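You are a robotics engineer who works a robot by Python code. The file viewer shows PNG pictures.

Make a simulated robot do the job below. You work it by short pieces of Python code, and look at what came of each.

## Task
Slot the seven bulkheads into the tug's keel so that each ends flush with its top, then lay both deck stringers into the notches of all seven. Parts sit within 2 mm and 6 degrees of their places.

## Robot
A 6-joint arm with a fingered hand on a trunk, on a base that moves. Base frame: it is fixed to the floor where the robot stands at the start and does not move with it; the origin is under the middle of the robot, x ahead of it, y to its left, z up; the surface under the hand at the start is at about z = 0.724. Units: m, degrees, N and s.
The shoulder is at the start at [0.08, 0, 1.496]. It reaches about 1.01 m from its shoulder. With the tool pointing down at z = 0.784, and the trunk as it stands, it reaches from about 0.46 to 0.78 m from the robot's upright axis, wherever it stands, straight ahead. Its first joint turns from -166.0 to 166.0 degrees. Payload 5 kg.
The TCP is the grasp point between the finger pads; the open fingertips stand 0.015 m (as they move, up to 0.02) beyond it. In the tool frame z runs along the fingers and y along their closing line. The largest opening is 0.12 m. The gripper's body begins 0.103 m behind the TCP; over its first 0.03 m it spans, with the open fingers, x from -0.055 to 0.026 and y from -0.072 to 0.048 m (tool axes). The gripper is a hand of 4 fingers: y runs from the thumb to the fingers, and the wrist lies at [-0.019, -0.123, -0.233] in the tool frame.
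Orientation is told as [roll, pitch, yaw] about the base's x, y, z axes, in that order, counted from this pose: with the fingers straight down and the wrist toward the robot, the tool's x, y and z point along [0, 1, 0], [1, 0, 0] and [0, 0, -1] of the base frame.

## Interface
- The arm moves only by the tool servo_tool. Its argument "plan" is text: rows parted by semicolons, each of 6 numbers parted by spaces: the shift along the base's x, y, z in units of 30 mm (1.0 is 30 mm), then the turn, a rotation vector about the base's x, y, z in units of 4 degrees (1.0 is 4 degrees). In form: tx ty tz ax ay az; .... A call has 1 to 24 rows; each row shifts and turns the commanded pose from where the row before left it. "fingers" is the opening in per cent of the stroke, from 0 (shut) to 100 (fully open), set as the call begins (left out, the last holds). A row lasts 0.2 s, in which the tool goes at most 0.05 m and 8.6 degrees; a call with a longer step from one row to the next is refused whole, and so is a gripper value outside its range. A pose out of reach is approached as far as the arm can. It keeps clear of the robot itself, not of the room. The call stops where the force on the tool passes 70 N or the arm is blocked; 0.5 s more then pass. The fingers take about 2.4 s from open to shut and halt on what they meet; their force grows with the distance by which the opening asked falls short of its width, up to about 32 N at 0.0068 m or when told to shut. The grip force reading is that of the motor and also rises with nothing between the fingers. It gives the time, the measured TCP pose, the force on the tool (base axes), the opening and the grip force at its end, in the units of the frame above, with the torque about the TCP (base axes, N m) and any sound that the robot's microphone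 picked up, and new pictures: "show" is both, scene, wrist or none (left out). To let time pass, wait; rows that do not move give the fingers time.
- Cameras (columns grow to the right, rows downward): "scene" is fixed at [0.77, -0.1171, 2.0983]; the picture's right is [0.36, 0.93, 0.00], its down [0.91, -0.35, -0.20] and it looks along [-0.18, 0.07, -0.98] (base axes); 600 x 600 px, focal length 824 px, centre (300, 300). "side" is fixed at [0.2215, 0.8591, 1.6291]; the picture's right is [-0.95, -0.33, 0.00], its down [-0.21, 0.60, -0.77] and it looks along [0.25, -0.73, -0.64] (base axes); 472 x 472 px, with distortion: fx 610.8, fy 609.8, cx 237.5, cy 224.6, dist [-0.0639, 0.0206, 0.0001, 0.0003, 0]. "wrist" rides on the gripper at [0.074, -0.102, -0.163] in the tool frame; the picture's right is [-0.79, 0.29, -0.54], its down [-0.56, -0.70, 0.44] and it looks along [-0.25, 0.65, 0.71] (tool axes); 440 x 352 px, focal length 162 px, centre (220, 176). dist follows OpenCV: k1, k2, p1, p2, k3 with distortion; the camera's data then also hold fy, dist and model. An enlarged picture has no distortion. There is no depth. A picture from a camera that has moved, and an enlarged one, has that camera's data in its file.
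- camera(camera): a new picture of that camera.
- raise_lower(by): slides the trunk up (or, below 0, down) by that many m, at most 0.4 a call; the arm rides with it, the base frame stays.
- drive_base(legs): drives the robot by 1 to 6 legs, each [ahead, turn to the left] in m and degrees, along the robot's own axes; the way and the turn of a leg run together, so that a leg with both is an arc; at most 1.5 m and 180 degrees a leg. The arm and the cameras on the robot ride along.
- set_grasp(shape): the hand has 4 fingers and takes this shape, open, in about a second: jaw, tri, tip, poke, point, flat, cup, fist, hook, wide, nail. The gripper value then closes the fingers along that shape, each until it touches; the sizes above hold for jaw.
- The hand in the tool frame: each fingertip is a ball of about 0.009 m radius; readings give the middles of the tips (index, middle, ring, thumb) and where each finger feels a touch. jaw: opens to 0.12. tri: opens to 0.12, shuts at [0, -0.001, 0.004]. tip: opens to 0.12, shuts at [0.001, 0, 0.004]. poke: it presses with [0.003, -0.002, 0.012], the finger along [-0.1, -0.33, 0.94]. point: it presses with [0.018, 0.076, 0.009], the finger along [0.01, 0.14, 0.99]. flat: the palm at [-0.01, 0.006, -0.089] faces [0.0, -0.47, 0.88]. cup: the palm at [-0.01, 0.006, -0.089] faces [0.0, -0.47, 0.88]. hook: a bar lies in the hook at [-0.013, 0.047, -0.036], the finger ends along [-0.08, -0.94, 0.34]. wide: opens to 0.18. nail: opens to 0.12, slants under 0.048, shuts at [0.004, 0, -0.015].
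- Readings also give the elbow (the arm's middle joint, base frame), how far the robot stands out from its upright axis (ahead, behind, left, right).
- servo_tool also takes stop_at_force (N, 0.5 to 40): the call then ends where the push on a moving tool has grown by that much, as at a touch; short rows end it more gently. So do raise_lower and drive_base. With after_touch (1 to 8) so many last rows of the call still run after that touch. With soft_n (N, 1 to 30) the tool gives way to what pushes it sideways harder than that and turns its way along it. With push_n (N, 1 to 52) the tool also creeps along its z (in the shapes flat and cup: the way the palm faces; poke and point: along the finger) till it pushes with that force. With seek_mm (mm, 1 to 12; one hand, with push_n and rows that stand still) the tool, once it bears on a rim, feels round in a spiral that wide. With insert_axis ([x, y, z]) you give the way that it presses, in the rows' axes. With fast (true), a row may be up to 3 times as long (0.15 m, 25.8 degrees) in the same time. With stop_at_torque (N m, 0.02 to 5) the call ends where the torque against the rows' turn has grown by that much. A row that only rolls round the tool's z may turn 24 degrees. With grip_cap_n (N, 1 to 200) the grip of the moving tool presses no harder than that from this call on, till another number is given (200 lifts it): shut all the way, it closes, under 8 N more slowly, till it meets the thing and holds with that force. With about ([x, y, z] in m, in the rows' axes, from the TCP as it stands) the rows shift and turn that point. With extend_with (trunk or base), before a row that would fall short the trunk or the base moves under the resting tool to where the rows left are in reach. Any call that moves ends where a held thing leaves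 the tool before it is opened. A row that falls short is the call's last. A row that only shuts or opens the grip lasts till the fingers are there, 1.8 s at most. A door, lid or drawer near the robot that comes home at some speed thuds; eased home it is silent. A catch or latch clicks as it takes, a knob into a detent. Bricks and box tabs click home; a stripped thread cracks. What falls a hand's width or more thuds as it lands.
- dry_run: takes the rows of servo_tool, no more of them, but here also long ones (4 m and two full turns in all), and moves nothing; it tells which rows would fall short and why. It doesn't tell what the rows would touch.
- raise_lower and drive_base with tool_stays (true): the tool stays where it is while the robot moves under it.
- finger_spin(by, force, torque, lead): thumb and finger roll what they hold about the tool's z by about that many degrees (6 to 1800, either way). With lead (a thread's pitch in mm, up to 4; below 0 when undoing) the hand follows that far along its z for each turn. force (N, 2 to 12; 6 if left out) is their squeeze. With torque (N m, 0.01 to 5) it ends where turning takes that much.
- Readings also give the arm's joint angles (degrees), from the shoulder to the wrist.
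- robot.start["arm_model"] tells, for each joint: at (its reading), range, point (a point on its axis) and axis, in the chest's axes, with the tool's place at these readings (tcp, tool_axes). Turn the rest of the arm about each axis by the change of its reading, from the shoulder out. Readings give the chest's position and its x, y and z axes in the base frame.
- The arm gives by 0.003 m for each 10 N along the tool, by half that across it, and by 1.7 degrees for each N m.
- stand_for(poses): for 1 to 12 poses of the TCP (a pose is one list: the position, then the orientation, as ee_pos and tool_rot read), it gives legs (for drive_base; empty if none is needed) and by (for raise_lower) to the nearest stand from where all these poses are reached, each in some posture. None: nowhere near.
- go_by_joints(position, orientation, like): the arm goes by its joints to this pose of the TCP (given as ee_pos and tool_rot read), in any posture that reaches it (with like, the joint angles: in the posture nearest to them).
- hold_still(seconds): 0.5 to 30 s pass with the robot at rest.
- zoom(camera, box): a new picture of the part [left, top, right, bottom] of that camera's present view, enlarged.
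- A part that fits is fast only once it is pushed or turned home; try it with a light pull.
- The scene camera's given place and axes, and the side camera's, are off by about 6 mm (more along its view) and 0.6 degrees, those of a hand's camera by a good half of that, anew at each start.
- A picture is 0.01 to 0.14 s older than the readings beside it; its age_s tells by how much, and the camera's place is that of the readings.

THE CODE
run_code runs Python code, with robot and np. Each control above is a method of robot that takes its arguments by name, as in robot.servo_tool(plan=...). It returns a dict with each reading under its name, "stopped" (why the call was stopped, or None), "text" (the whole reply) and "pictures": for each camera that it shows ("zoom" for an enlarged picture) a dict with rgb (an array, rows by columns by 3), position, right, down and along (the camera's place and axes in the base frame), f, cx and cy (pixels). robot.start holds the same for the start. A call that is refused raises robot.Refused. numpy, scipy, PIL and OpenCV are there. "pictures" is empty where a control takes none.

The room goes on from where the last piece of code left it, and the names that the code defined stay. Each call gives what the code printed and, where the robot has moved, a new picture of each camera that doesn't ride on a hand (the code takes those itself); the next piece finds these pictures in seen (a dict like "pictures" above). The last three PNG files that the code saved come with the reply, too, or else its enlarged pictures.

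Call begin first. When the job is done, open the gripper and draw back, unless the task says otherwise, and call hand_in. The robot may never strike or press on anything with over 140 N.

Request:
begin()

```text
The code runs in /workdir/runs/start0.
clock: 0.0
ee_pos: [0.4952, -0.1471, 1.0061]
tool_rot: [0.1, -0.1, 0.0]
force: [0.6, -0.4, 1.0]
moment: [0.0, 0.02, -0.03]
grip_width: 0.1197
gripper_force: 0.1
shape: jaw
fingertips: [[0.0077, 0.0682, 0.0039], [-0.0138, 0.0689, 0.0044], [-0.036, 0.0692, -0.0005], [0.0008, -0.0691, 0.0021]]
joint angles: [29.8, -1.3, 0.0, 124.2, 17.4, -89.7, -24.7]
elbow: [0.1095, -0.0167, 1.09]
trunk travel left (down, up): [-0.775, 0.065]
robot x, y, heading: [-0.0016, -0.0013, -0.1]
stands out: [0.586, 0.296, 0.338, 0.338]
chest position: [0.0007, -0.0007, 1.4959]
chest axes: [[1.0, 0.0, -0.0001], [0.0, 1.0, 0.0], [0.0001, 0.0, 1.0]]
at 0 s; pictures: scene, side
```

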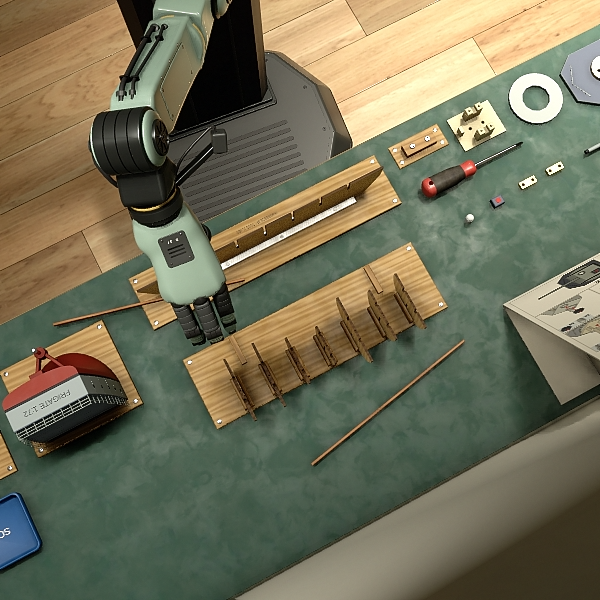

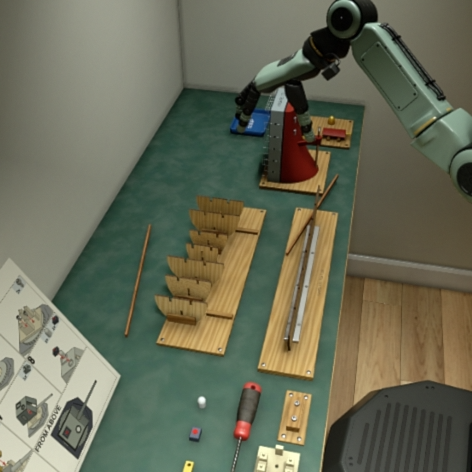

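```python
from PIL import Image
import json
print({k:v for k,v in robot.start.items() if k not in('pictures','text')})
def save(p,name):
    Image.fromarray(np.asarray(p['rgb']).astype(np.uint8)).save(name)
def zm(cam,box,name):
    r=robot.zoom(camera=cam,box=box); p=r['pictures']['zoom']; save(p,name); print(p['rgb'].shape,{k:v for k,v in p.items() if k!='rgb'}); return p
z1=zm('scene',[200,130,420,350],'a.png')
z2=zm('scene',[190,230,450,490],'b.png')
z3=zm('side',[140,170,350,380],'c.png')
```

```text
{'stopped': None, 'clock': 0.0, 'ee_pos': [0.4952, -0.1471, 1.0061], 'tool_rot': [0.1, -0.1, 0.0], 'force': [0.6, -0.4, 1.0], 'moment': [0.0, 0.02, -0.03], 'grip_width': 0.1197, 'gripper_force': 0.1, 'shape': 'jaw', 'fingertips': [[0.0077, 0.0682, 0.0039], [-0.0138, 0.0689, 0.0044], [-0.036, 0.0692, -0.0005], [0.0008, -0.0691, 0.0021]], 'joint angles': [29.8, -1.3, 0.0, 124.2, 17.4, -89.7, -24.7], 'elbow': [0.1095, -0.0167, 1.09], 'trunk travel left (down, up)': [-0.775, 0.065], 'robot x, y, heading': [-0.0016, -0.0013, -0.1], 'stands out': [0.586, 0.296, 0.338, 0.338], 'chest position': [0.0007, -0.0007, 1.4959], 'chest axes': [[1.0, 0.0, -0.0001], [0.0, 1.0, 0.0], [0.0001, 0.0, 1.0]], 'arm_model': {'at': [29.82, -1.29, 0.0, 124.18, 17.39, -89.72, -24.68], 'range': [[-164.0, 164.0], [-66.0, 124.0], [0.0, 0.0], [2.0, 147.0], [-164.0, 164.0], [-115.0, 115.0], [-172.0, 172.0]], 'point': [[0.0799, 0.0001, 0.1051], [0.0799, 0.0001, 0.0001], [0.0775, 0.0014, -0.122], [0.1056, -0.0146, -0.4078], [0.203, -0.0705, -0.3813], [0.3714, -0.167, -0.2558], [0.4135, -0.167, -0.3117]], 'axis': [[0.0001, 0.0, -1.0], [-0.4973, -0.8676, 0.0], [0.0, 0.0, 0.0], [-0.4973, -0.8676, 0.0], [0.7286, -0.4176, 0.543], [-0.3337, -0.9086, -0.251], [0.6018, -0.0004, -0.7987]], 'slides': [False, False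, False, False, False, False, False], 'tcp': [0.4943, -0.1477, -0.4888], 'tool_axes': [[0.0002, 1.0, -0.0003], [1.0, -0.0002, -0.0001], [-0.0001, -0.0003, -1.0]]}}
(600, 600, 3) {'position': array([ 0.77  , -0.1171,  2.0983]), 'right': array([0.3618, 0.9323, 0.    ]), 'down': array([ 0.9139, -0.3547, -0.1973]), 'along': array([-0.1839,  0.0714, -0.9803]), 'f': 2247.9, 'cx': 272.7, 'cy': 463.6, 'age_s': 0.079}
(600, 600, 3) {'position': array([ 0.77  , -0.1171,  2.0983]), 'right': array([0.3618, 0.9323, 0.    ]), 'down': array([ 0.9139, -0.3547, -0.1973]), 'along': array([-0.1839,  0.0714, -0.9803]), 'f': 1902.1, 'cx': 253.8, 'cy': 161.5, 'age_s': 0.079}
(472, 472, 3) {'position': array([0.2215, 0.8591, 1.6291]), 'right': array([-0.9454, -0.3259,  0.    ]), 'down': array([-0.2079,  0.6029, -0.7703]), 'along': array([ 0.2511, -0.7282, -0.6377]), 'f': 1363.8, 'cx': 219.1, 'cy': 122.3, 'age_s': 0.093}
at 0 s; pictures: a.png, b.png, c.png
```

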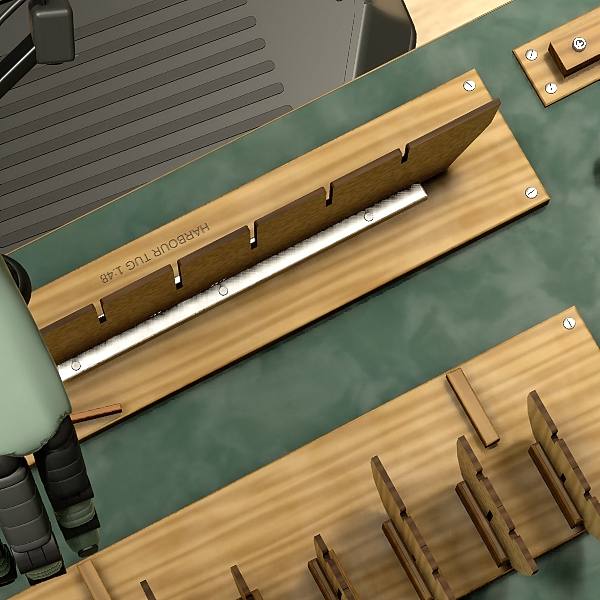

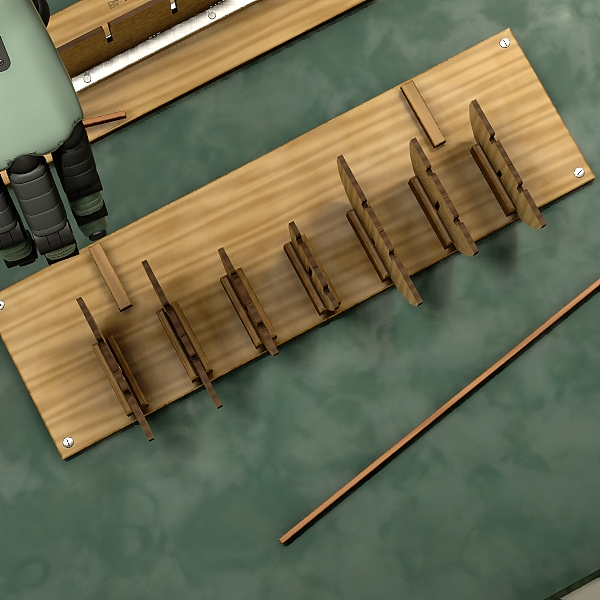

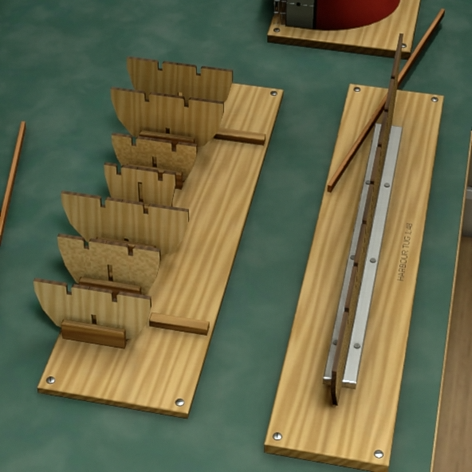

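```python
z1=zm('side',[265,165,355,265],'a.png')
z2=zm('side',[150,185,255,290],'b.png')
z3=zm('side',[145,250,250,355],'c.png')
```

```text
(472, 472, 3) {'position': array([0.2215, 0.8591, 1.6291]), 'right': array([-0.9454, -0.3259,  0.    ]), 'down': array([-0.2079,  0.6029, -0.7703]), 'along': array([ 0.2511, -0.7282, -0.6377]), 'f': 2870.5, 'cx': -105.5, 'cy': 281.2, 'age_s': 0.093}
(472, 472, 3) {'position': array([0.2215, 0.8591, 1.6291]), 'right': array([-0.9454, -0.3259,  0.    ]), 'down': array([-0.2079,  0.6029, -0.7703]), 'along': array([ 0.2511, -0.7282, -0.6377]), 'f': 2735.3, 'cx': 392.9, 'cy': 177.8, 'age_s': 0.093}
(472, 472, 3) {'position': array([0.2215, 0.8591, 1.6291]), 'right': array([-0.9454, -0.3259,  0.    ]), 'down': array([-0.2079,  0.6029, -0.7703]), 'along': array([ 0.2511, -0.7282, -0.6377]), 'f': 2726.4, 'cx': 415.4, 'cy': -113.6, 'age_s': 0.093}
at 0 s; pictures: a.png, b.png, c.png
```

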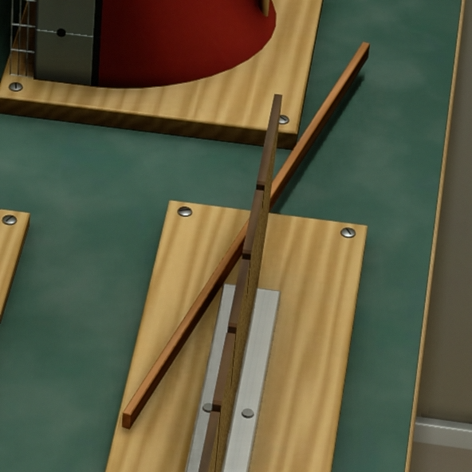

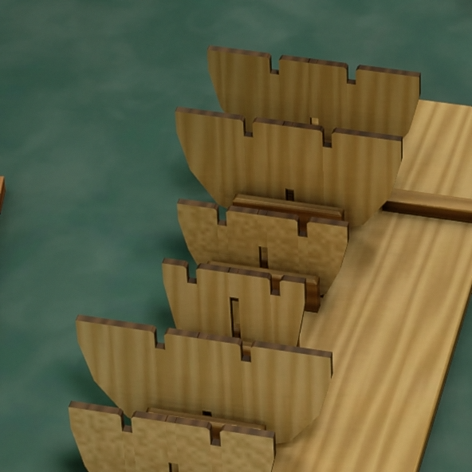

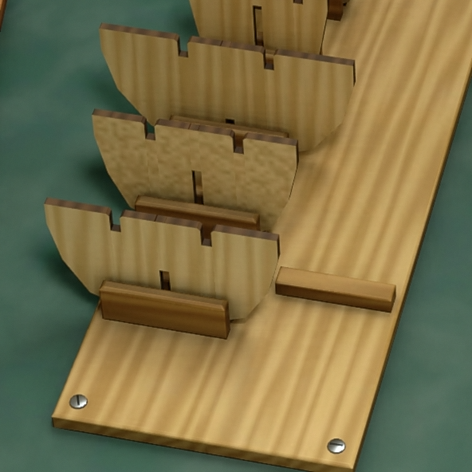

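```python
r=robot.camera(camera='wrist'); p=r['pictures']['wrist']; save(p,'a.png'); print({k:v for k,v in p.items() if k!='rgb'})
z2=zm('scene',[40,200,260,420],'b.png')
z3=zm('side',[0,250,200,470],'c.png')
```

```text
{'position': array([ 0.393 , -0.0751,  1.1693]), 'right': array([ 0.2879, -0.7902,  0.541 ]), 'down': array([-0.7009, -0.5588, -0.4432]), 'along': array([ 0.6526, -0.2515, -0.7148]), 'f': 161.7, 'cx': 220.0, 'cy': 176.0, 'age_s': 0.035}
(600, 600, 3) {'position': array([ 0.77  , -0.1171,  2.0983]), 'right': array([0.3618, 0.9323, 0.    ]), 'down': array([ 0.9139, -0.3547, -0.1973]), 'along': array([-0.1839,  0.0714, -0.9803]), 'f': 2247.9, 'cx': 709.1, 'cy': 272.7, 'age_s': 0.079}
(472, 472, 3) {'position': array([0.2215, 0.8591, 1.6291]), 'right': array([-0.9454, -0.3259,  0.    ]), 'down': array([-0.2079,  0.6029, -0.7703]), 'along': array([ 0.2511, -0.7282, -0.6377]), 'f': 1280.8, 'cx': 529.1, 'cy': -53.4, 'age_s': 0.093}
at 0 s; pictures: a.png, b.png, c.png
```

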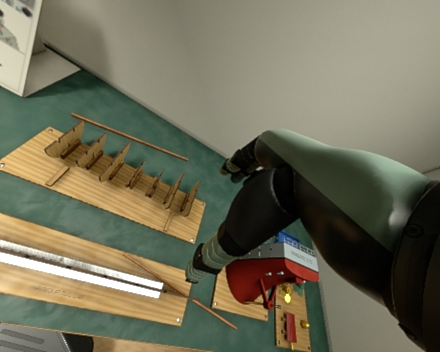

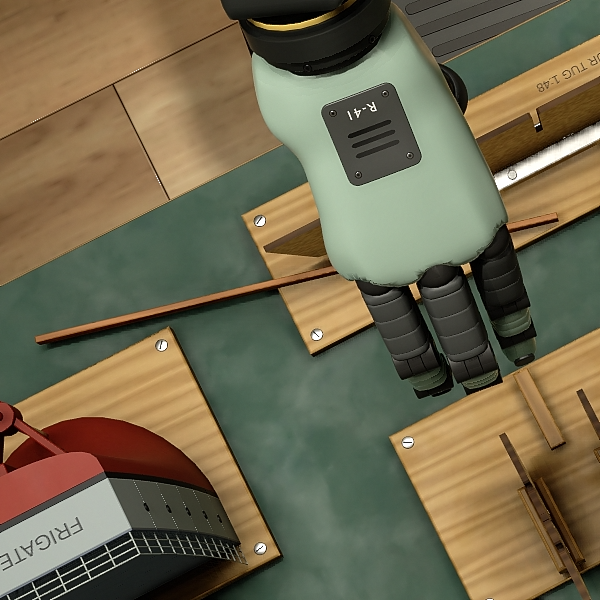

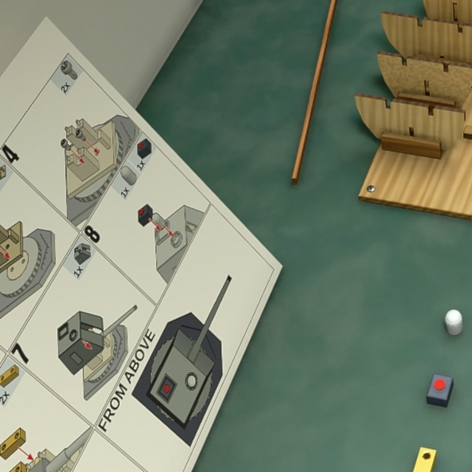

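```python
import time, cv2, pickle
from scipy.spatial.transform import Rotation as Rot
R0=np.array([[0,1,0],[1,0,0],[0,0,-1.]]).T
def Rof(rpy): return Rot.from_euler('xyz',rpy,degrees=True).as_matrix()@R0
def rpyof(R): return Rot.from_matrix(R@R0.T).as_euler('xyz',degrees=True)
last=dict(robot.start)
def st(r=None):
    r=r or last
    print('t',r['clock'],'pos',r['ee_pos'],'rot',r['tool_rot'],'F',r['force'],'M',r['moment'],'w',r['grip_width'],'gf',r['gripper_force'],'stop',r['stopped'])
def ray(p,u,v):
    d=np.array(p['along'])+np.array(p['right'])*(u-p['cx'])/p['f']+np.array(p['down'])*(v-p['cy'])/p['f']
    return np.array(p['position']),d/np.linalg.norm(d)
def onz(p,u,v,z):
    o,d=ray(p,u,v); return o+d*(z-o[2])/d[2]
def proj(p,X):
    X=np.asarray(X,float)-np.array(p['position']); z=X@np.array(p['along'])
    return np.stack([p['cx']+p['f']*(X@np.array(p['right']))/z,p['cy']+p['f']*(X@np.array(p['down']))/z],-1)
def tri(obs):
    A=np.zeros((3,3));b=np.zeros(3)
    for p,u,v in obs:
        o,d=ray(p,u,v);M=np.eye(3)-np.outer(d,d);A+=M;b+=M@o
    X=np.linalg.solve(A,b)
    return X,[np.linalg.norm(np.cross(X-ray(p,u,v)[0],ray(p,u,v)[1])) for p,u,v in obs]
sc=robot.start['pictures']['scene']
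for n,(u,v,z) in dict(kb1=(374,154,.734),kb2=(401,203,.734),kb3=(154,330,.734),kb4=(128,279,.734),rb1=(410,242,.734),rb2=(448,307,.734),rb3=(217,429,.734),rb4=(183,360,.734),s1=(313,464,.727),s2=(463,342,.727),t1=(53,324,.727),t2=(244,280,.74)).items():
    print(n,onz(sc,u,v,z).round(4))
print(robot.dry_run(plan='0 -8 3 0 0 0')['text'])
```

```text
kb1 [0.3178 0.1974 0.734 ]
kb2 [0.4177 0.207  0.734 ]
kb3 [ 0.4733 -0.2645  0.734 ]
kb4 [ 0.3745 -0.2767  0.734 ]
rb1 [0.4878 0.1946 0.734 ]
rb2 [0.6155 0.2105 0.734 ]
rb3 [ 0.6657 -0.2223  0.734 ]
rb4 [ 0.5386 -0.2361  0.734 ]
s1 [ 0.7749 -0.0962  0.727 ]
s2 [0.6789 0.212  0.727 ]
t1 [ 0.4005 -0.4207  0.727 ]
t2 [ 0.4488 -0.0939  0.74  ]
every row is in reach
fingertips at the last pose, as now bent (base frame): [[0.562, -0.38, 1.093], [0.563, -0.402, 1.092], [0.563, -0.424, 1.097], [0.425, -0.388, 1.095]]
at 0 s; pictures: scene, side
```

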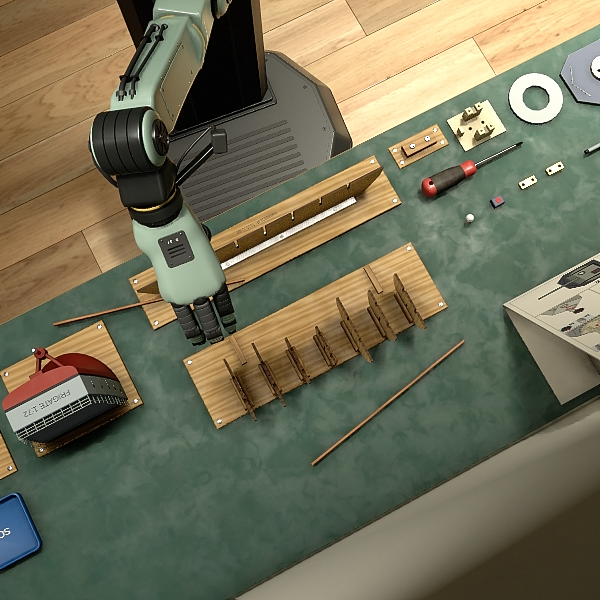

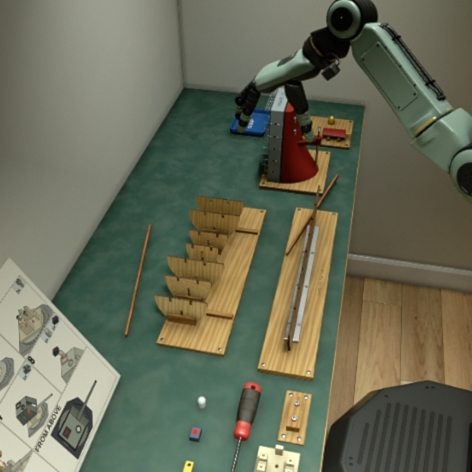

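```python
def call(f,**k):
    global last
    r=f(**k); last=r; return r
def pose(r=None):
    r=r or last
    return np.array(r['ee_pos']),Rof(r['tool_rot'])
def rows(dp,rv,n):
    s=' '.join('%.5f'%x for x in list(np.array(dp)/n/0.03)+list(np.array(rv)/n/4))
    return [s]*n
def plan_to(p=None,R=None,step=0.03,astep=6,frm=None):
    p0,Rc=frm or pose()
    dp=np.zeros(3) if p is None else np.array(p)-p0
    rv=np.zeros(3) if R is None else Rot.from_matrix(R@Rc.T).as_rotvec(degrees=True)
    n=int(max(1,np.ceil(np.linalg.norm(dp)/step),np.ceil(np.linalg.norm(rv)/astep)))
    return rows(dp,rv,n)
def run(rs,**k):
    for i in range(0,len(rs),24):
        r=call(robot.servo_tool,plan='; '.join(rs[i:i+24]),**k)
        if r['stopped']: print('STOPPED',r['stopped']); break
    return r
def goto(p=None,R=None,step=0.03,astep=6,**k):
    if R is not None and np.shape(R)==(3,): R=Rof(R)
    return run(plan_to(p,R,step,astep),**k)
def rel(dp,step=0.03,**k):
    n=int(max(1,np.ceil(np.linalg.norm(dp)/step-1e-9)))
    return run(rows(dp,[0,0,0],n),**k)
r=rel([0,-0.24,0.09]); print(r['text'])
z1=zm('scene',[120,140,410,430],'a.png')
z2=zm('scene',[120,230,240,350],'b.png')
z3=zm('scene',[280,140,400,260],'c.png')
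```

```text
clock: 2.5
ee_pos: [0.4938, -0.3881, 1.0974]
tool_rot: [0.2, -0.1, 0.0]
force: [-0.2, 0.2, 1.2]
moment: [-0.02, 0.0, -0.01]
grip_width: 0.1196
gripper_force: 0.0
shape: jaw
fingertips: [[0.0077, 0.0682, 0.0039], [-0.0138, 0.0689, 0.0044], [-0.036, 0.0692, -0.0005], [0.0008, -0.0691, 0.0021]]
joint angles: [54.4, 25.9, 0.0, 102.9, 30.2, -103.2, -40.5]
elbow: [0.2015, -0.1756, 1.1478]
joints allow a turn about the tool's z of: [110.0, -30.0]
trunk travel left (down, up): [-0.775, 0.065]
robot x, y, heading: [-0.0016, -0.0013, -0.1]
stands out: [0.587, 0.296, 0.338, 0.462]
chest position: [0.0005, -0.0002, 1.4959]
chest axes: [[1.0, 0.0, 0.0], [0.0, 1.0, -0.0003], [0.0, 0.0003, 1.0]]
(600, 600, 3) {'position': array([ 0.77  , -0.1171,  2.0983]), 'right': array([0.3618, 0.9323, 0.    ]), 'down': array([ 0.9139, -0.3547, -0.1973]), 'along': array([-0.1839,  0.0714, -0.9803]), 'f': 1705.3, 'cx': 372.4, 'cy': 331.0, 'age_s': 0.056}
(600, 600, 3) {'position': array([ 0.77  , -0.1171,  2.0983]), 'right': array([0.3618, 0.9323, 0.    ]), 'down': array([ 0.9139, -0.3547, -0.1973]), 'along': array([-0.1839,  0.0714, -0.9803]), 'f': 4121.2, 'cx': 900.0, 'cy': 350.0, 'age_s': 0.056}
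(600, 600, 3) {'position': array([ 0.77  , -0.1171,  2.0983]), 'right': array([0.3618, 0.9323, 0.    ]), 'down': array([ 0.9139, -0.3547, -0.1973]), 'along': array([-0.1839,  0.0714, -0.9803]), 'f': 4121.2, 'cx': 100.0, 'cy': 800.0, 'age_s': 0.056}
at 2 s; pictures: scene, side, a.png, b.png, c.png
```

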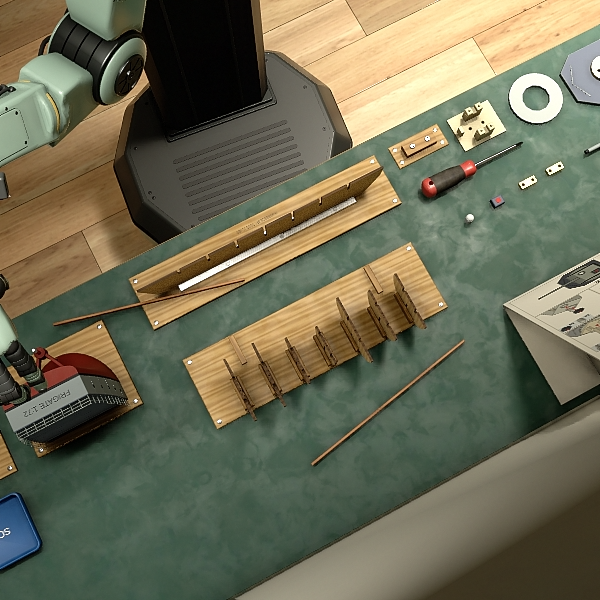

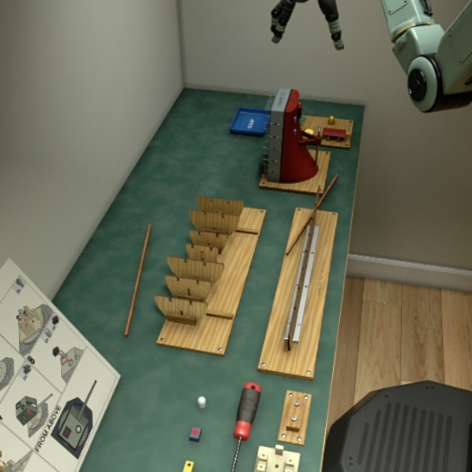

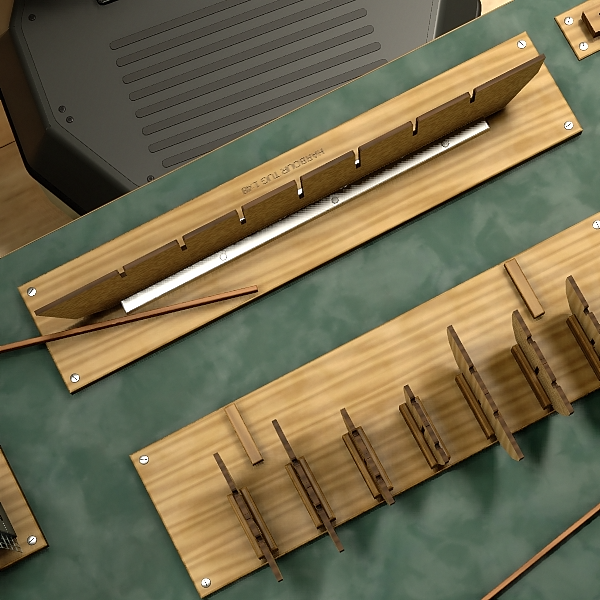

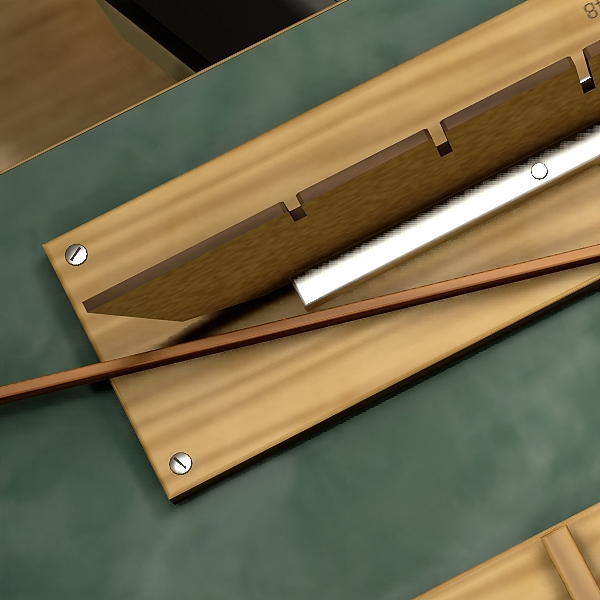

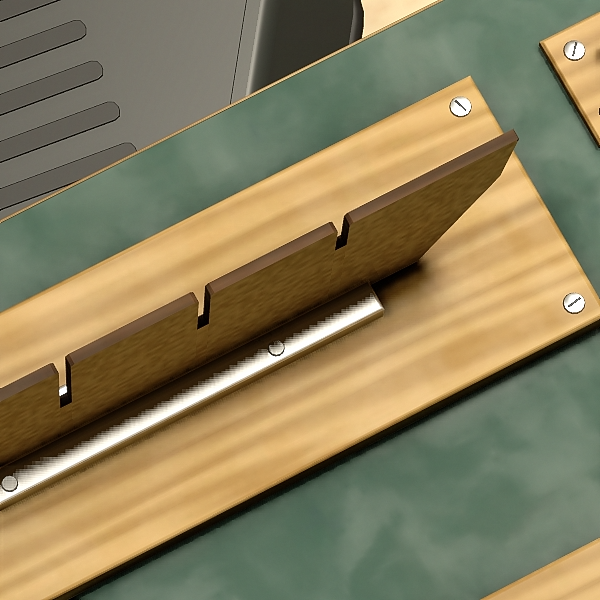

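```python
def zoomraw(cam,box):
    p=robot.zoom(camera=cam,box=[float(b) for b in box])['pictures']['zoom']; return p
p=zoomraw('wrist',[100,100,188,188]); print(p['rgb'].shape,p['f'],p['cx'],p['cy'])
p=zoomraw('wrist',[100,100,210,188]); print(p['rgb'].shape,p['f'],p['cx'],p['cy'])
p=zoomraw('scene',[100,100,200,200]); print(p['rgb'].shape,p['f'],p['cx'],p['cy'])
print(p.keys())
def big(cam,box,tile,margin=0.06):
    # stitch zoom tiles into one pinhole picture
    l,t,r_,b=box; tiles=[]
    stp=tile*(1-2*margin)
    W={'scene':(600,600),'side':(472,472),'wrist':(440,352)}[cam]
    nx=int(np.ceil(max(0,(r_-l-tile))/stp))+1; ny=int(np.ceil(max(0,(b-t-tile))/stp))+1
    for y in np.round(np.linspace(t,max(t,b-tile),ny)):
        for x in np.round(np.linspace(l,max(l,r_-tile),nx)):
            tiles.append(zoomraw(cam,[x,y,x+tile,y+tile]))
    f=np.median([q['f'] for q in tiles])
    ext=np.array([[-q['cx']/q['f'],-q['cy']/q['f'],(q['rgb'].shape[1]-q['cx'])/q['f'],(q['rgb'].shape[0]-q['cy'])/q['f']] for q in tiles])*f
    cx=-ext[:,0].min(); cy=-ext[:,1].min(); w=int(round(ext[:,2].max()+cx)); h=int(round(ext[:,3].max()+cy))
    acc=np.zeros((h,w,3),np.float32); wt=np.zeros((h,w),np.float32)
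    for q in tiles:
        s=f/q['f']; H,Wd=q['rgb'].shape[:2]
        # continuous coords: pixel centre at i+0.5
        M=np.array([[s,0,cx-s*q['cx']+0.5*s-0.5],[0,s,cy-s*q['cy']+0.5*s-0.5]])
        wx=np.minimum(np.arange(Wd)+1,Wd-np.arange(Wd)); wy=np.minimum(np.arange(H)+1,H-np.arange(H))
        m=(np.minimum.outer(wy,wx).astype(np.float32))**3
        m2=cv2.warpAffine(m,M,(w,h),flags=cv2.INTER_NEAREST)
        acc+=cv2.warpAffine(np.asarray(q['rgb']).astype(np.float32),M,(w,h),flags=cv2.INTER_CUBIC,borderMode=cv2.BORDER_REPLICATE)*m2[...,None]; wt+=m2
    out=dict(tiles[0]); out.update(rgb=np.clip(acc/np.maximum(wt,1e-6)[...,None],0,255).astype(np.uint8),f=f,cx=cx,cy=cy,cam=cam,ee=np.array(last['ee_pos']),rot=np.array(last['tool_rot']))
    return out
t0=time.time()
S0=big('scene',[40,140,480,480],100); print(S0['rgb'].shape,time.time()-t0)
D0=big('side',[115,165,355,390],79); print(D0['rgb'].shape,time.time()-t0)
save(S0,'a.png'); save(D0,'b.png')
```

```text
(352, 440, 3) 646.7 524.0 304.0
(352, 440, 3) 646.7 480.0 304.0
(600, 600, 3) 4945.5 1200.0 1200.0
dict_keys(['position', 'right', 'down', 'along', 'f', 'cx', 'cy', 'age_s', 'rgb'])
(2040, 2640, 3) 24.262115240097046
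(1347, 1438, 3) 37.4428071975708
at 2 s; pictures: b.png
```

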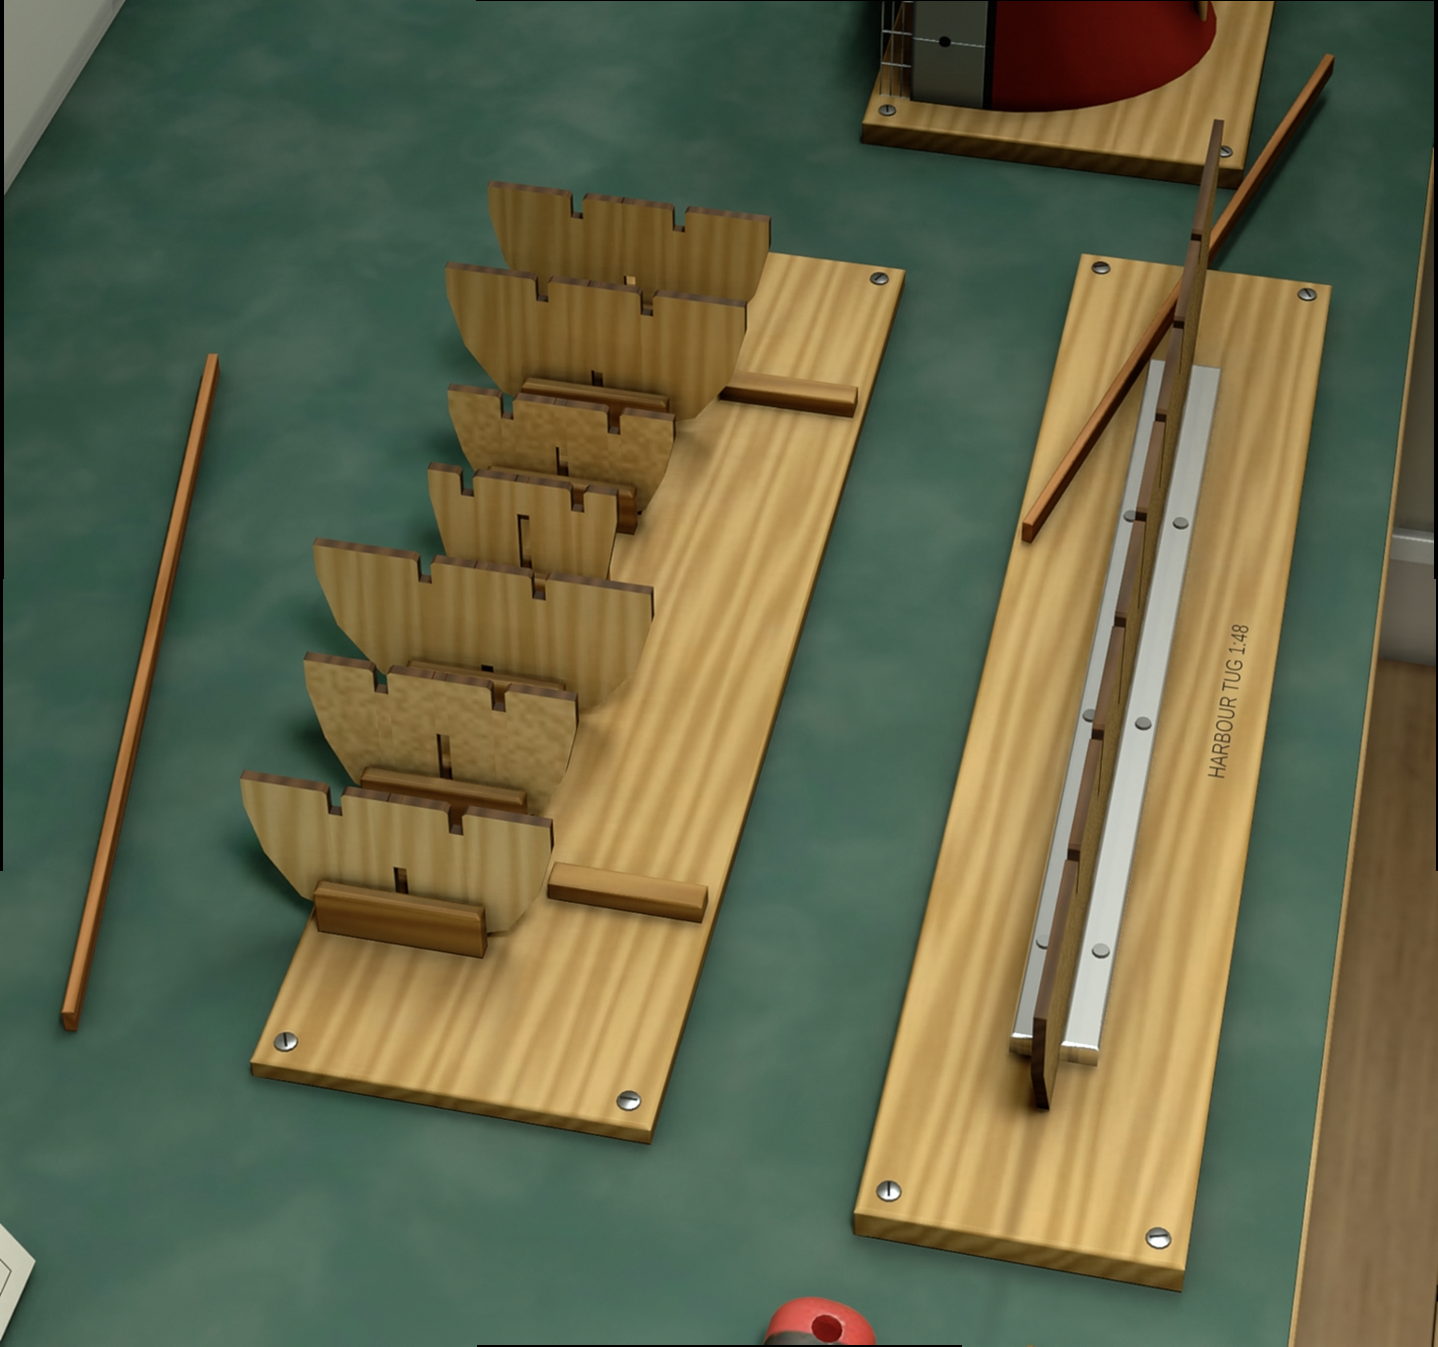

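View /workdir/runs/start0/a.png

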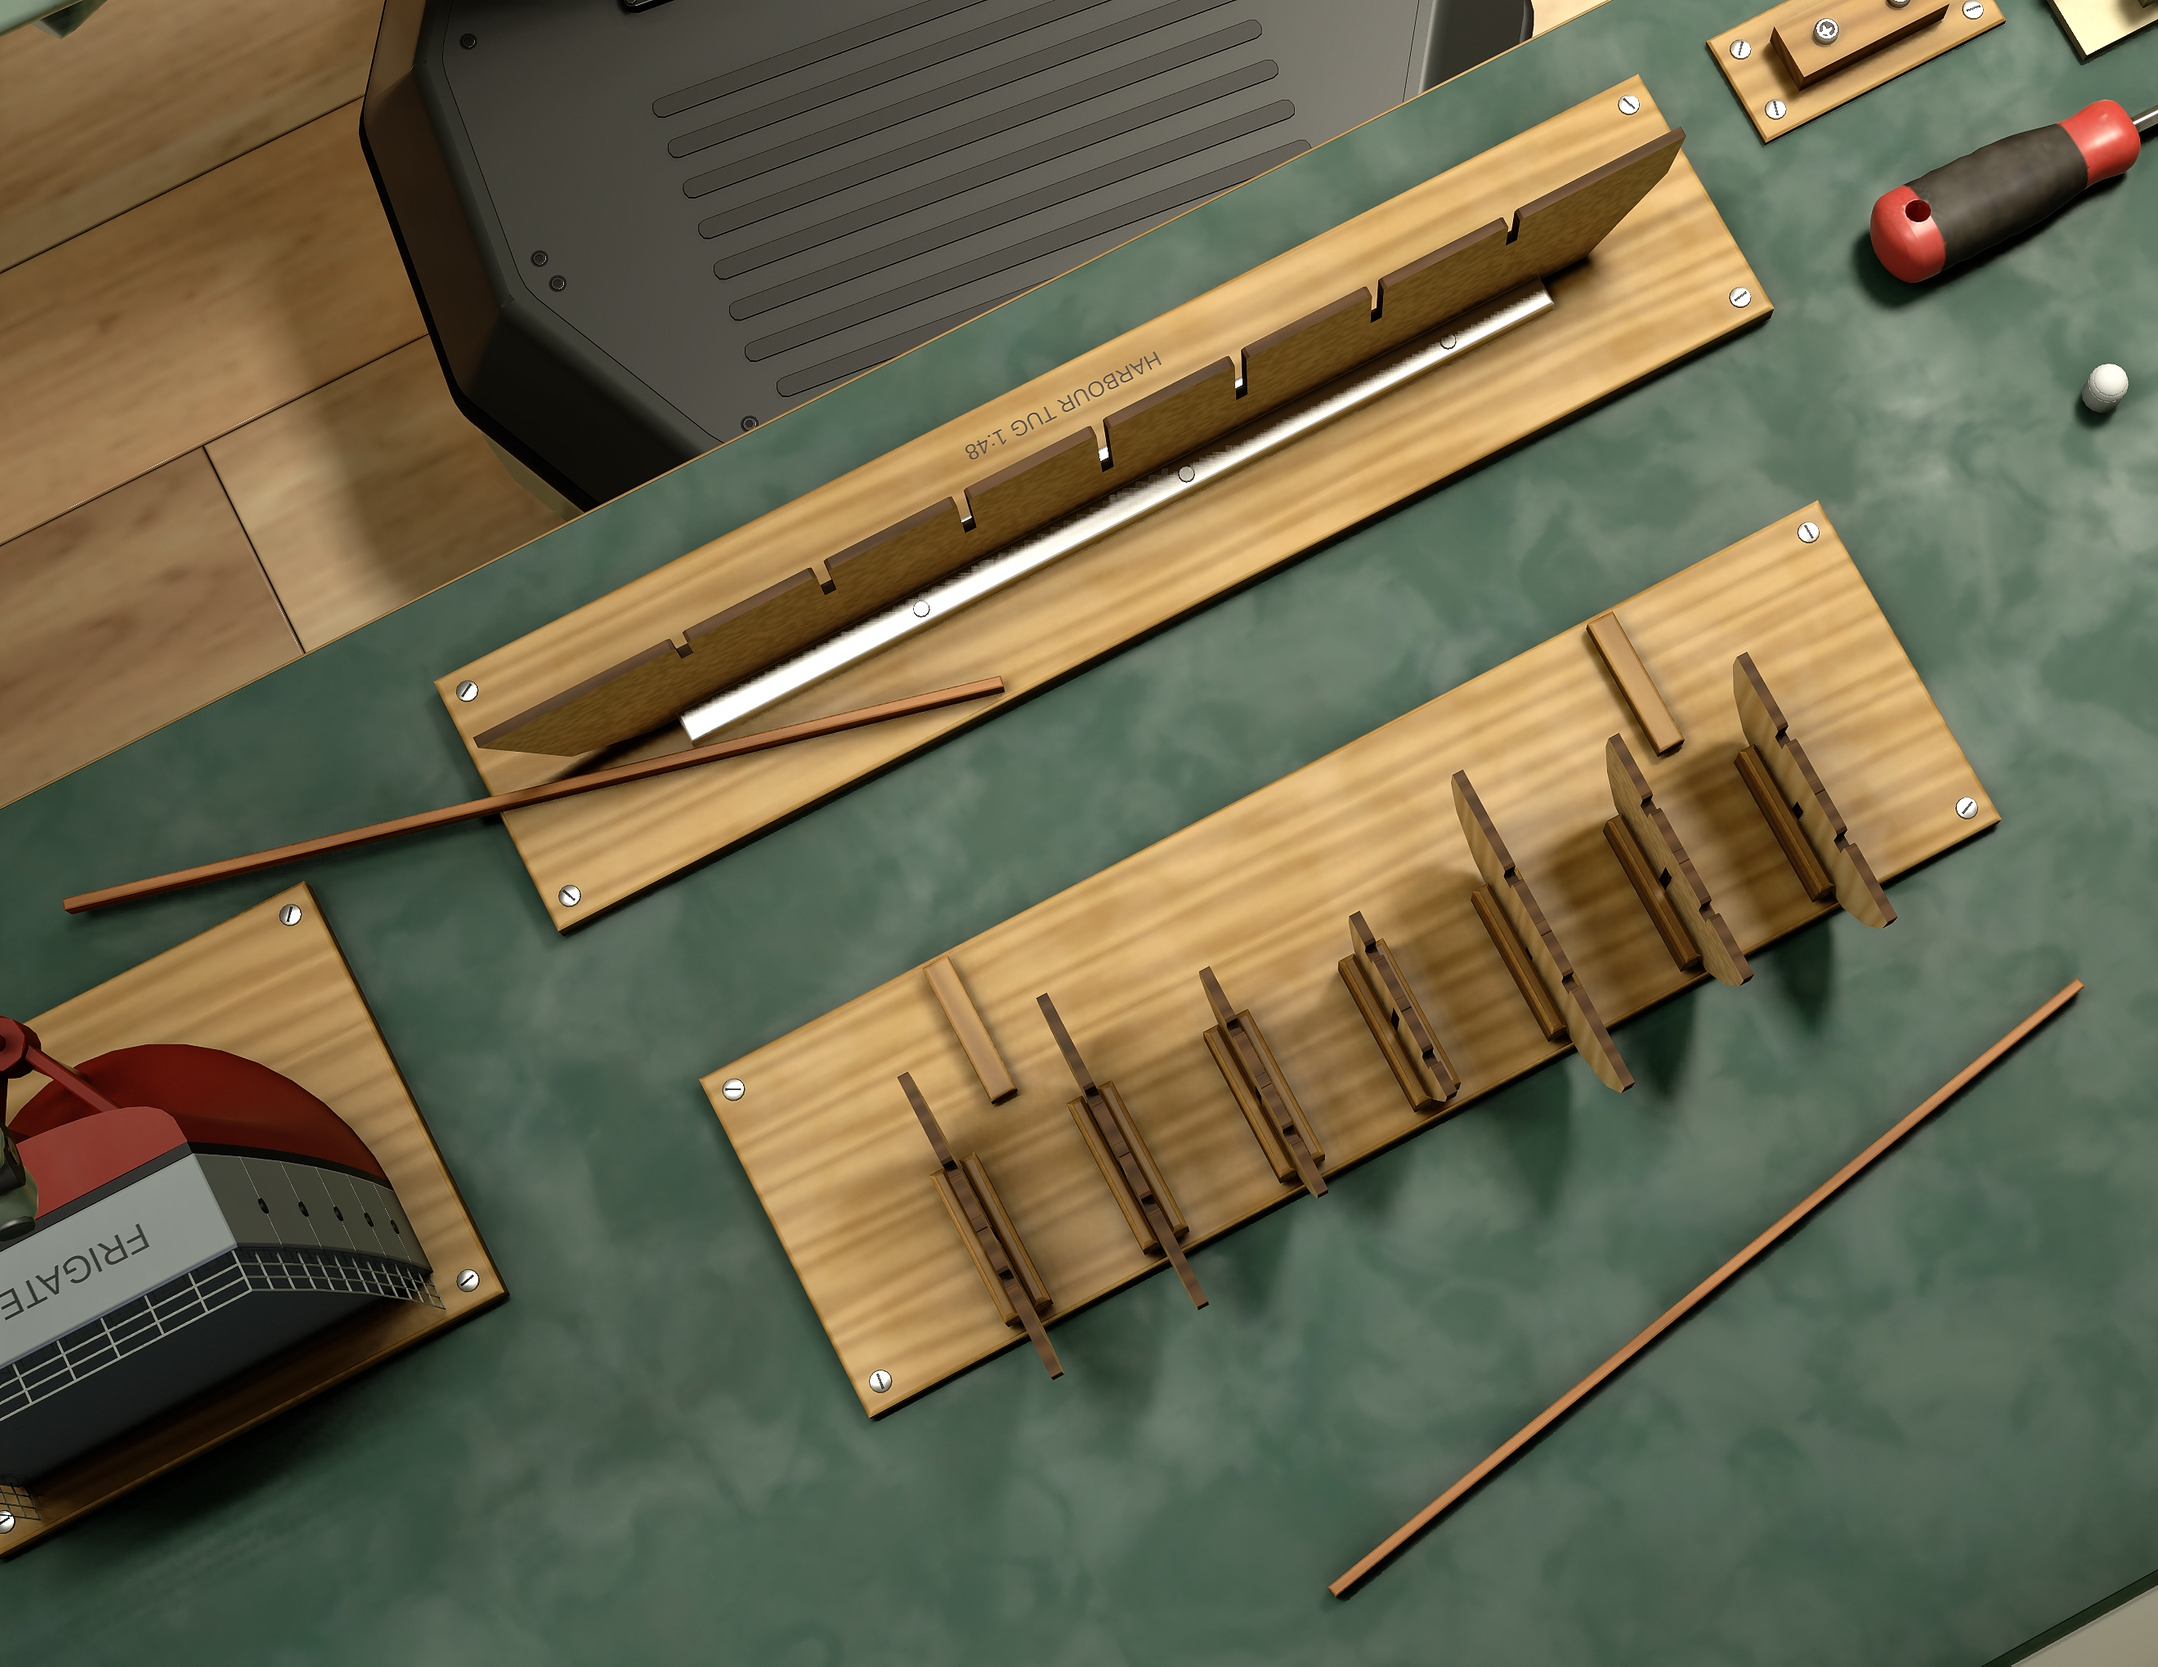

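```python
from scipy.optimize import least_squares
AM=robot.start['arm_model']
at=np.array(AM['at']); PT=np.array(AM['point']); AX=np.array(AM['axis']); RNG=np.array(AM['range'])
TA=np.array(AM['tool_axes']).T
def fk(q,chest=(0.0005,-0.0003,1.4959),full=False):
    R=np.eye(3); t=np.zeros(3); pts=[]
    for i in range(7):
        pts.append(R@PT[i]+t+chest)
        if i==2: continue
        Ri=Rot.from_rotvec(AX[i]/np.linalg.norm(AX[i])*np.radians(q[i]-at[i])).as_matrix()
        t=t+R@(PT[i]-Ri@PT[i]); R=R@Ri
    p=R@np.array(AM['tcp'])+t+chest
    return (p,R@TA,np.array(pts)) if full else (p,R@TA)
p,R=fk(last['joint angles']); print(p,rpyof(R),last['ee_pos'],last['tool_rot'])
idx=[0,1,3,4,5,6]
def ik(p,R,q0,chest=(0.0005,-0.0003,1.4959)):
    def res(x):
        q=np.zeros(7); q[idx]=x; pp,RR=fk(q,chest)
        return np.r_[(pp-p)*10,Rot.from_matrix(RR@R.T).as_rotvec()]
    x0=np.clip(np.array(q0,float)[idx],RNG[idx,0]+.1,RNG[idx,1]-.1)
    s=least_squares(res,x0,bounds=(RNG[idx,0],RNG[idx,1]),x_scale=50)
    q=np.zeros(7); q[idx]=s.x
    return q,np.linalg.norm(s.fun)
for yaw in (96.7,-83.3,6.7):
    print('yaw',yaw)
    for P in ([0.38,0.13,0.80],[0.40,-0.03,0.8],[0.42,-0.19,0.8],[0.42,-0.19,0.9],[0.38,0.13,0.9],[0.6,0.13,0.79],[0.64,-0.17,0.79],[0.73,0.06,0.73],[0.43,-0.25,0.74]):
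        q,e=ik(np.array(P),Rof([0,0,yaw]),[20,0,0,100,0,-60,0]); print(P,q.round(0),round(e,3), fk(q,full=True)[2][3].round(2))
```

```text
[ 0.49535928 -0.38847281  1.09644435] [ 0.10664668  0.02188476 -0.02927702] [0.4938, -0.3881, 1.0974] [0.2, -0.1, 0.0]
yaw 96.7
[0.38, 0.13, 0.8] [ -2.  -6.   0.  93.  37. -91. -95.] 0.0 [ 0.08 -0.    1.09]
[0.4, -0.03, 0.8] [  23.    1.    0.   86.   33. -105. -116.] 0.0 [ 0.12 -0.02  1.09]
[0.42, -0.19, 0.8] [  40.   17.    0.   66.   26. -109. -134.] 0.0 [ 0.2  -0.1   1.12]
[0.42, -0.19, 0.9] [  41.    7.    0.   96.   30. -115. -123.] 0.246 [ 0.15 -0.06  1.1 ]
[0.38, 0.13, 0.9] [  -2.   -6.    0.  110.   38. -104.  -85.] 0.0 [ 0.07 -0.    1.09]
[0.6, 0.13, 0.79] [  -1.   31.    0.   41.   38.  -79. -106.] 0.0 [0.32 0.   1.17]
[0.64, -0.17, 0.79] [  25.   48.    0.   12.   31.  -70. -135.] 0.231 [ 0.38 -0.14  1.25]
[0.73, 0.06, 0.73] [   2.   42.    0.   12.   42.  -42. -125.] 0.524 [ 0.38 -0.01  1.22]
[0.43, -0.25, 0.74] [  44.   34.    0.   25.   22.  -89. -147.] 0.0 [ 0.27 -0.18  1.18]
yaw -83.3
[0.38, 0.13, 0.8] [ -43.   -2.    0.   89.  -31. -109.  122.] 0.0 [0.1  0.02 1.09]
[0.4, -0.03, 0.8] [-17. -11.   0.  98. -36. -94. 100.] 0.0 [ 0.04 -0.01  1.09]
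[0.42, -0.19, 0.8] [ 13.  -9.   0.  96. -36. -76.  76.] 0.0 [0.06 0.01 1.09]
[0.42, -0.19, 0.9] [ 13.  -9.   0. 113. -35. -90.  66.] 0.0 [0.06 0.01 1.09]
[0.38, 0.13, 0.9] [ -43.   -7.    0.  111.  -34. -115.  112.] 0.15 [ 0.07 -0.01  1.09]
[0.6, 0.13, 0.79] [-27.  29.   0.  44. -34. -88. 116.] 0.0 [0.29 0.11 1.16]
[0.64, -0.17, 0.79] [  5.  25.   0.  51. -38. -71.  89.] 0.0 [ 0.29 -0.02  1.14]
[0.73, 0.06, 0.73] [-13.  41.   0.  12. -41. -46. 120.] 0.4 [0.37 0.07 1.22]
[0.43, -0.25, 0.74] [ 22.  -3.   0.  80. -36. -62.  74.] 0.0 [ 0.1  -0.01  1.09]
yaw 6.7
[0.38, 0.13, 0.8] [-28. -24.   0. 108. -17. -50.  28.] 0.0 [-0.03 -0.06  1.11]
[0.4, -0.03, 0.8] [ 18. -23.   0. 107.  19. -51. -32.] 0.0 [-0.04  0.04  1.11]
[0.42, -0.19, 0.8] [ 45.  -9.   0.  96.  31. -66. -60.] 0.0 [0.06 0.02 1.09]
[0.42, -0.19, 0.9] [ 45.  -9.   0. 113.  29. -81. -51.] 0.0 [0.06 0.02 1.09]
[0.38, 0.13, 0.9] [-28. -25.   0. 125. -14. -66.  23.] 0.0 [-0.04 -0.07  1.11]
[0.6, 0.13, 0.79] [-14.   5.   0.  79.  -6. -48.   9.] 0.0 [0.16 0.02 1.09]
[0.64, -0.17, 0.79] [ 25.  17.   0.  63.  24. -50. -42.] 0.0 [ 0.22 -0.07  1.12]
[0.73, 0.06, 0.73] [ -3.  39.   0.  12.   9. -14. -12.] 0.008 [0.37 0.01 1.21]
[0.43, -0.25, 0.74] [ 51.   1.   0.  76.  36. -60. -71.] 0.0 [ 0.11 -0.03  1.09]
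at 2 s; pictures: none, as the robot has not moved
```

```python
pl=plan_to([0.52,-0.15,1.0],Rof([0,0,0]))
pl2=plan_to([0.50,-0.02,0.93],Rof([0,0,-83.3]),frm=(np.array([0.52,-0.15,1.0]),Rof([0,0,0])))
print(len(pl),len(pl2)); print(robot.dry_run(plan='; '.join(pl+pl2))['text'])
```

```text
9 14
every row is in reach
fingertips at the last pose, as now bent (base frame): [[0.517, -0.086, 0.926], [0.495, -0.089, 0.925], [0.473, -0.092, 0.93], [0.493, 0.049, 0.928]]
at 2 s; pictures: scene, side
```

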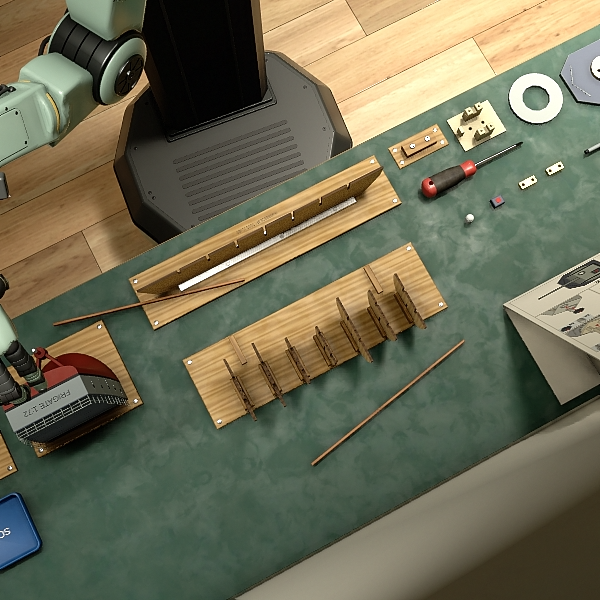

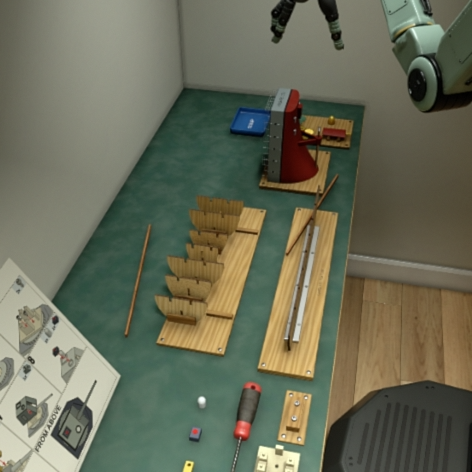

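```python
r=run(pl+pl2); st(); print(r['joint angles'],r['chest position'])
def bigw(box=(0,0,440,352),tile=110,margin=0.04):
    l,t,r_,b=box; tw,th=tile,tile*0.8; tiles=[]
    nx=int(np.ceil(max(0,(r_-l-tw))/(tw*(1-margin))))+1; ny=int(np.ceil(max(0,(b-t-th))/(th*(1-margin))))+1
    for y in np.round(np.linspace(t,max(t,b-th),ny)):
        for x in np.round(np.linspace(l,max(l,r_-tw),nx)):
            tiles.append(zoomraw('wrist',[x,y,x+tw,y+th]))
    return stitch(tiles,'wrist')
def stitch(tiles,cam):
    f=np.median([q['f'] for q in tiles])
    ext=np.array([[-q['cx']/q['f'],-q['cy']/q['f'],(q['rgb'].shape[1]-q['cx'])/q['f'],(q['rgb'].shape[0]-q['cy'])/q['f']] for q in tiles])*f
    cx=-ext[:,0].min(); cy=-ext[:,1].min(); w=int(round(ext[:,2].max()+cx)); h=int(round(ext[:,3].max()+cy))
    acc=np.zeros((h,w,3),np.float32); wt=np.zeros((h,w),np.float32)
    for q in tiles:
        s=f/q['f']; H,Wd=q['rgb'].shape[:2]
        M=np.array([[s,0,cx-s*q['cx']+0.5*s-0.5],[0,s,cy-s*q['cy']+0.5*s-0.5]])
        wx=np.minimum(np.arange(Wd)+1,Wd-np.arange(Wd)); wy=np.minimum(np.arange(H)+1,H-np.arange(H))
        m=(np.minimum.outer(wy,wx).astype(np.float32))**3
        m2=cv2.warpAffine(m,M,(w,h),flags=cv2.INTER_NEAREST)
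        acc+=cv2.warpAffine(np.asarray(q['rgb']).astype(np.float32),M,(w,h),flags=cv2.INTER_CUBIC,borderMode=cv2.BORDER_REPLICATE)*m2[...,None]; wt+=m2
    out=dict(tiles[0]); out.update(rgb=np.clip(acc/np.maximum(wt,1e-6)[...,None],0,255).astype(np.uint8),f=f,cx=cx,cy=cy,cam=cam,ee=np.array(last['ee_pos']),rot=np.array(last['tool_rot']),q=np.array(last['joint angles']),chest=np.array(last['chest position']))
    return out
W1=bigw((0,0,440,352),tile=150); save(W1,'a.png'); print(W1['rgb'].shape, W1['position'])
```

```text
t 7.5 pos [0.5003, -0.0192, 0.9284] rot [-0.3, -0.1, -83.1] F [0.1, -0.2, -1.1] M [-0.03, -0.01, 0.0] w 0.1196 gf 0.1 stop None
[-14.6, 3.9, 0.0, 104.4, -39.3, -109.4, 84.5] [0.001, -0.0004, 1.4959]
(1033, 1291, 3) [0.5635 0.0897 1.0921]
at 7 s; pictures: scene, side, a.png
```

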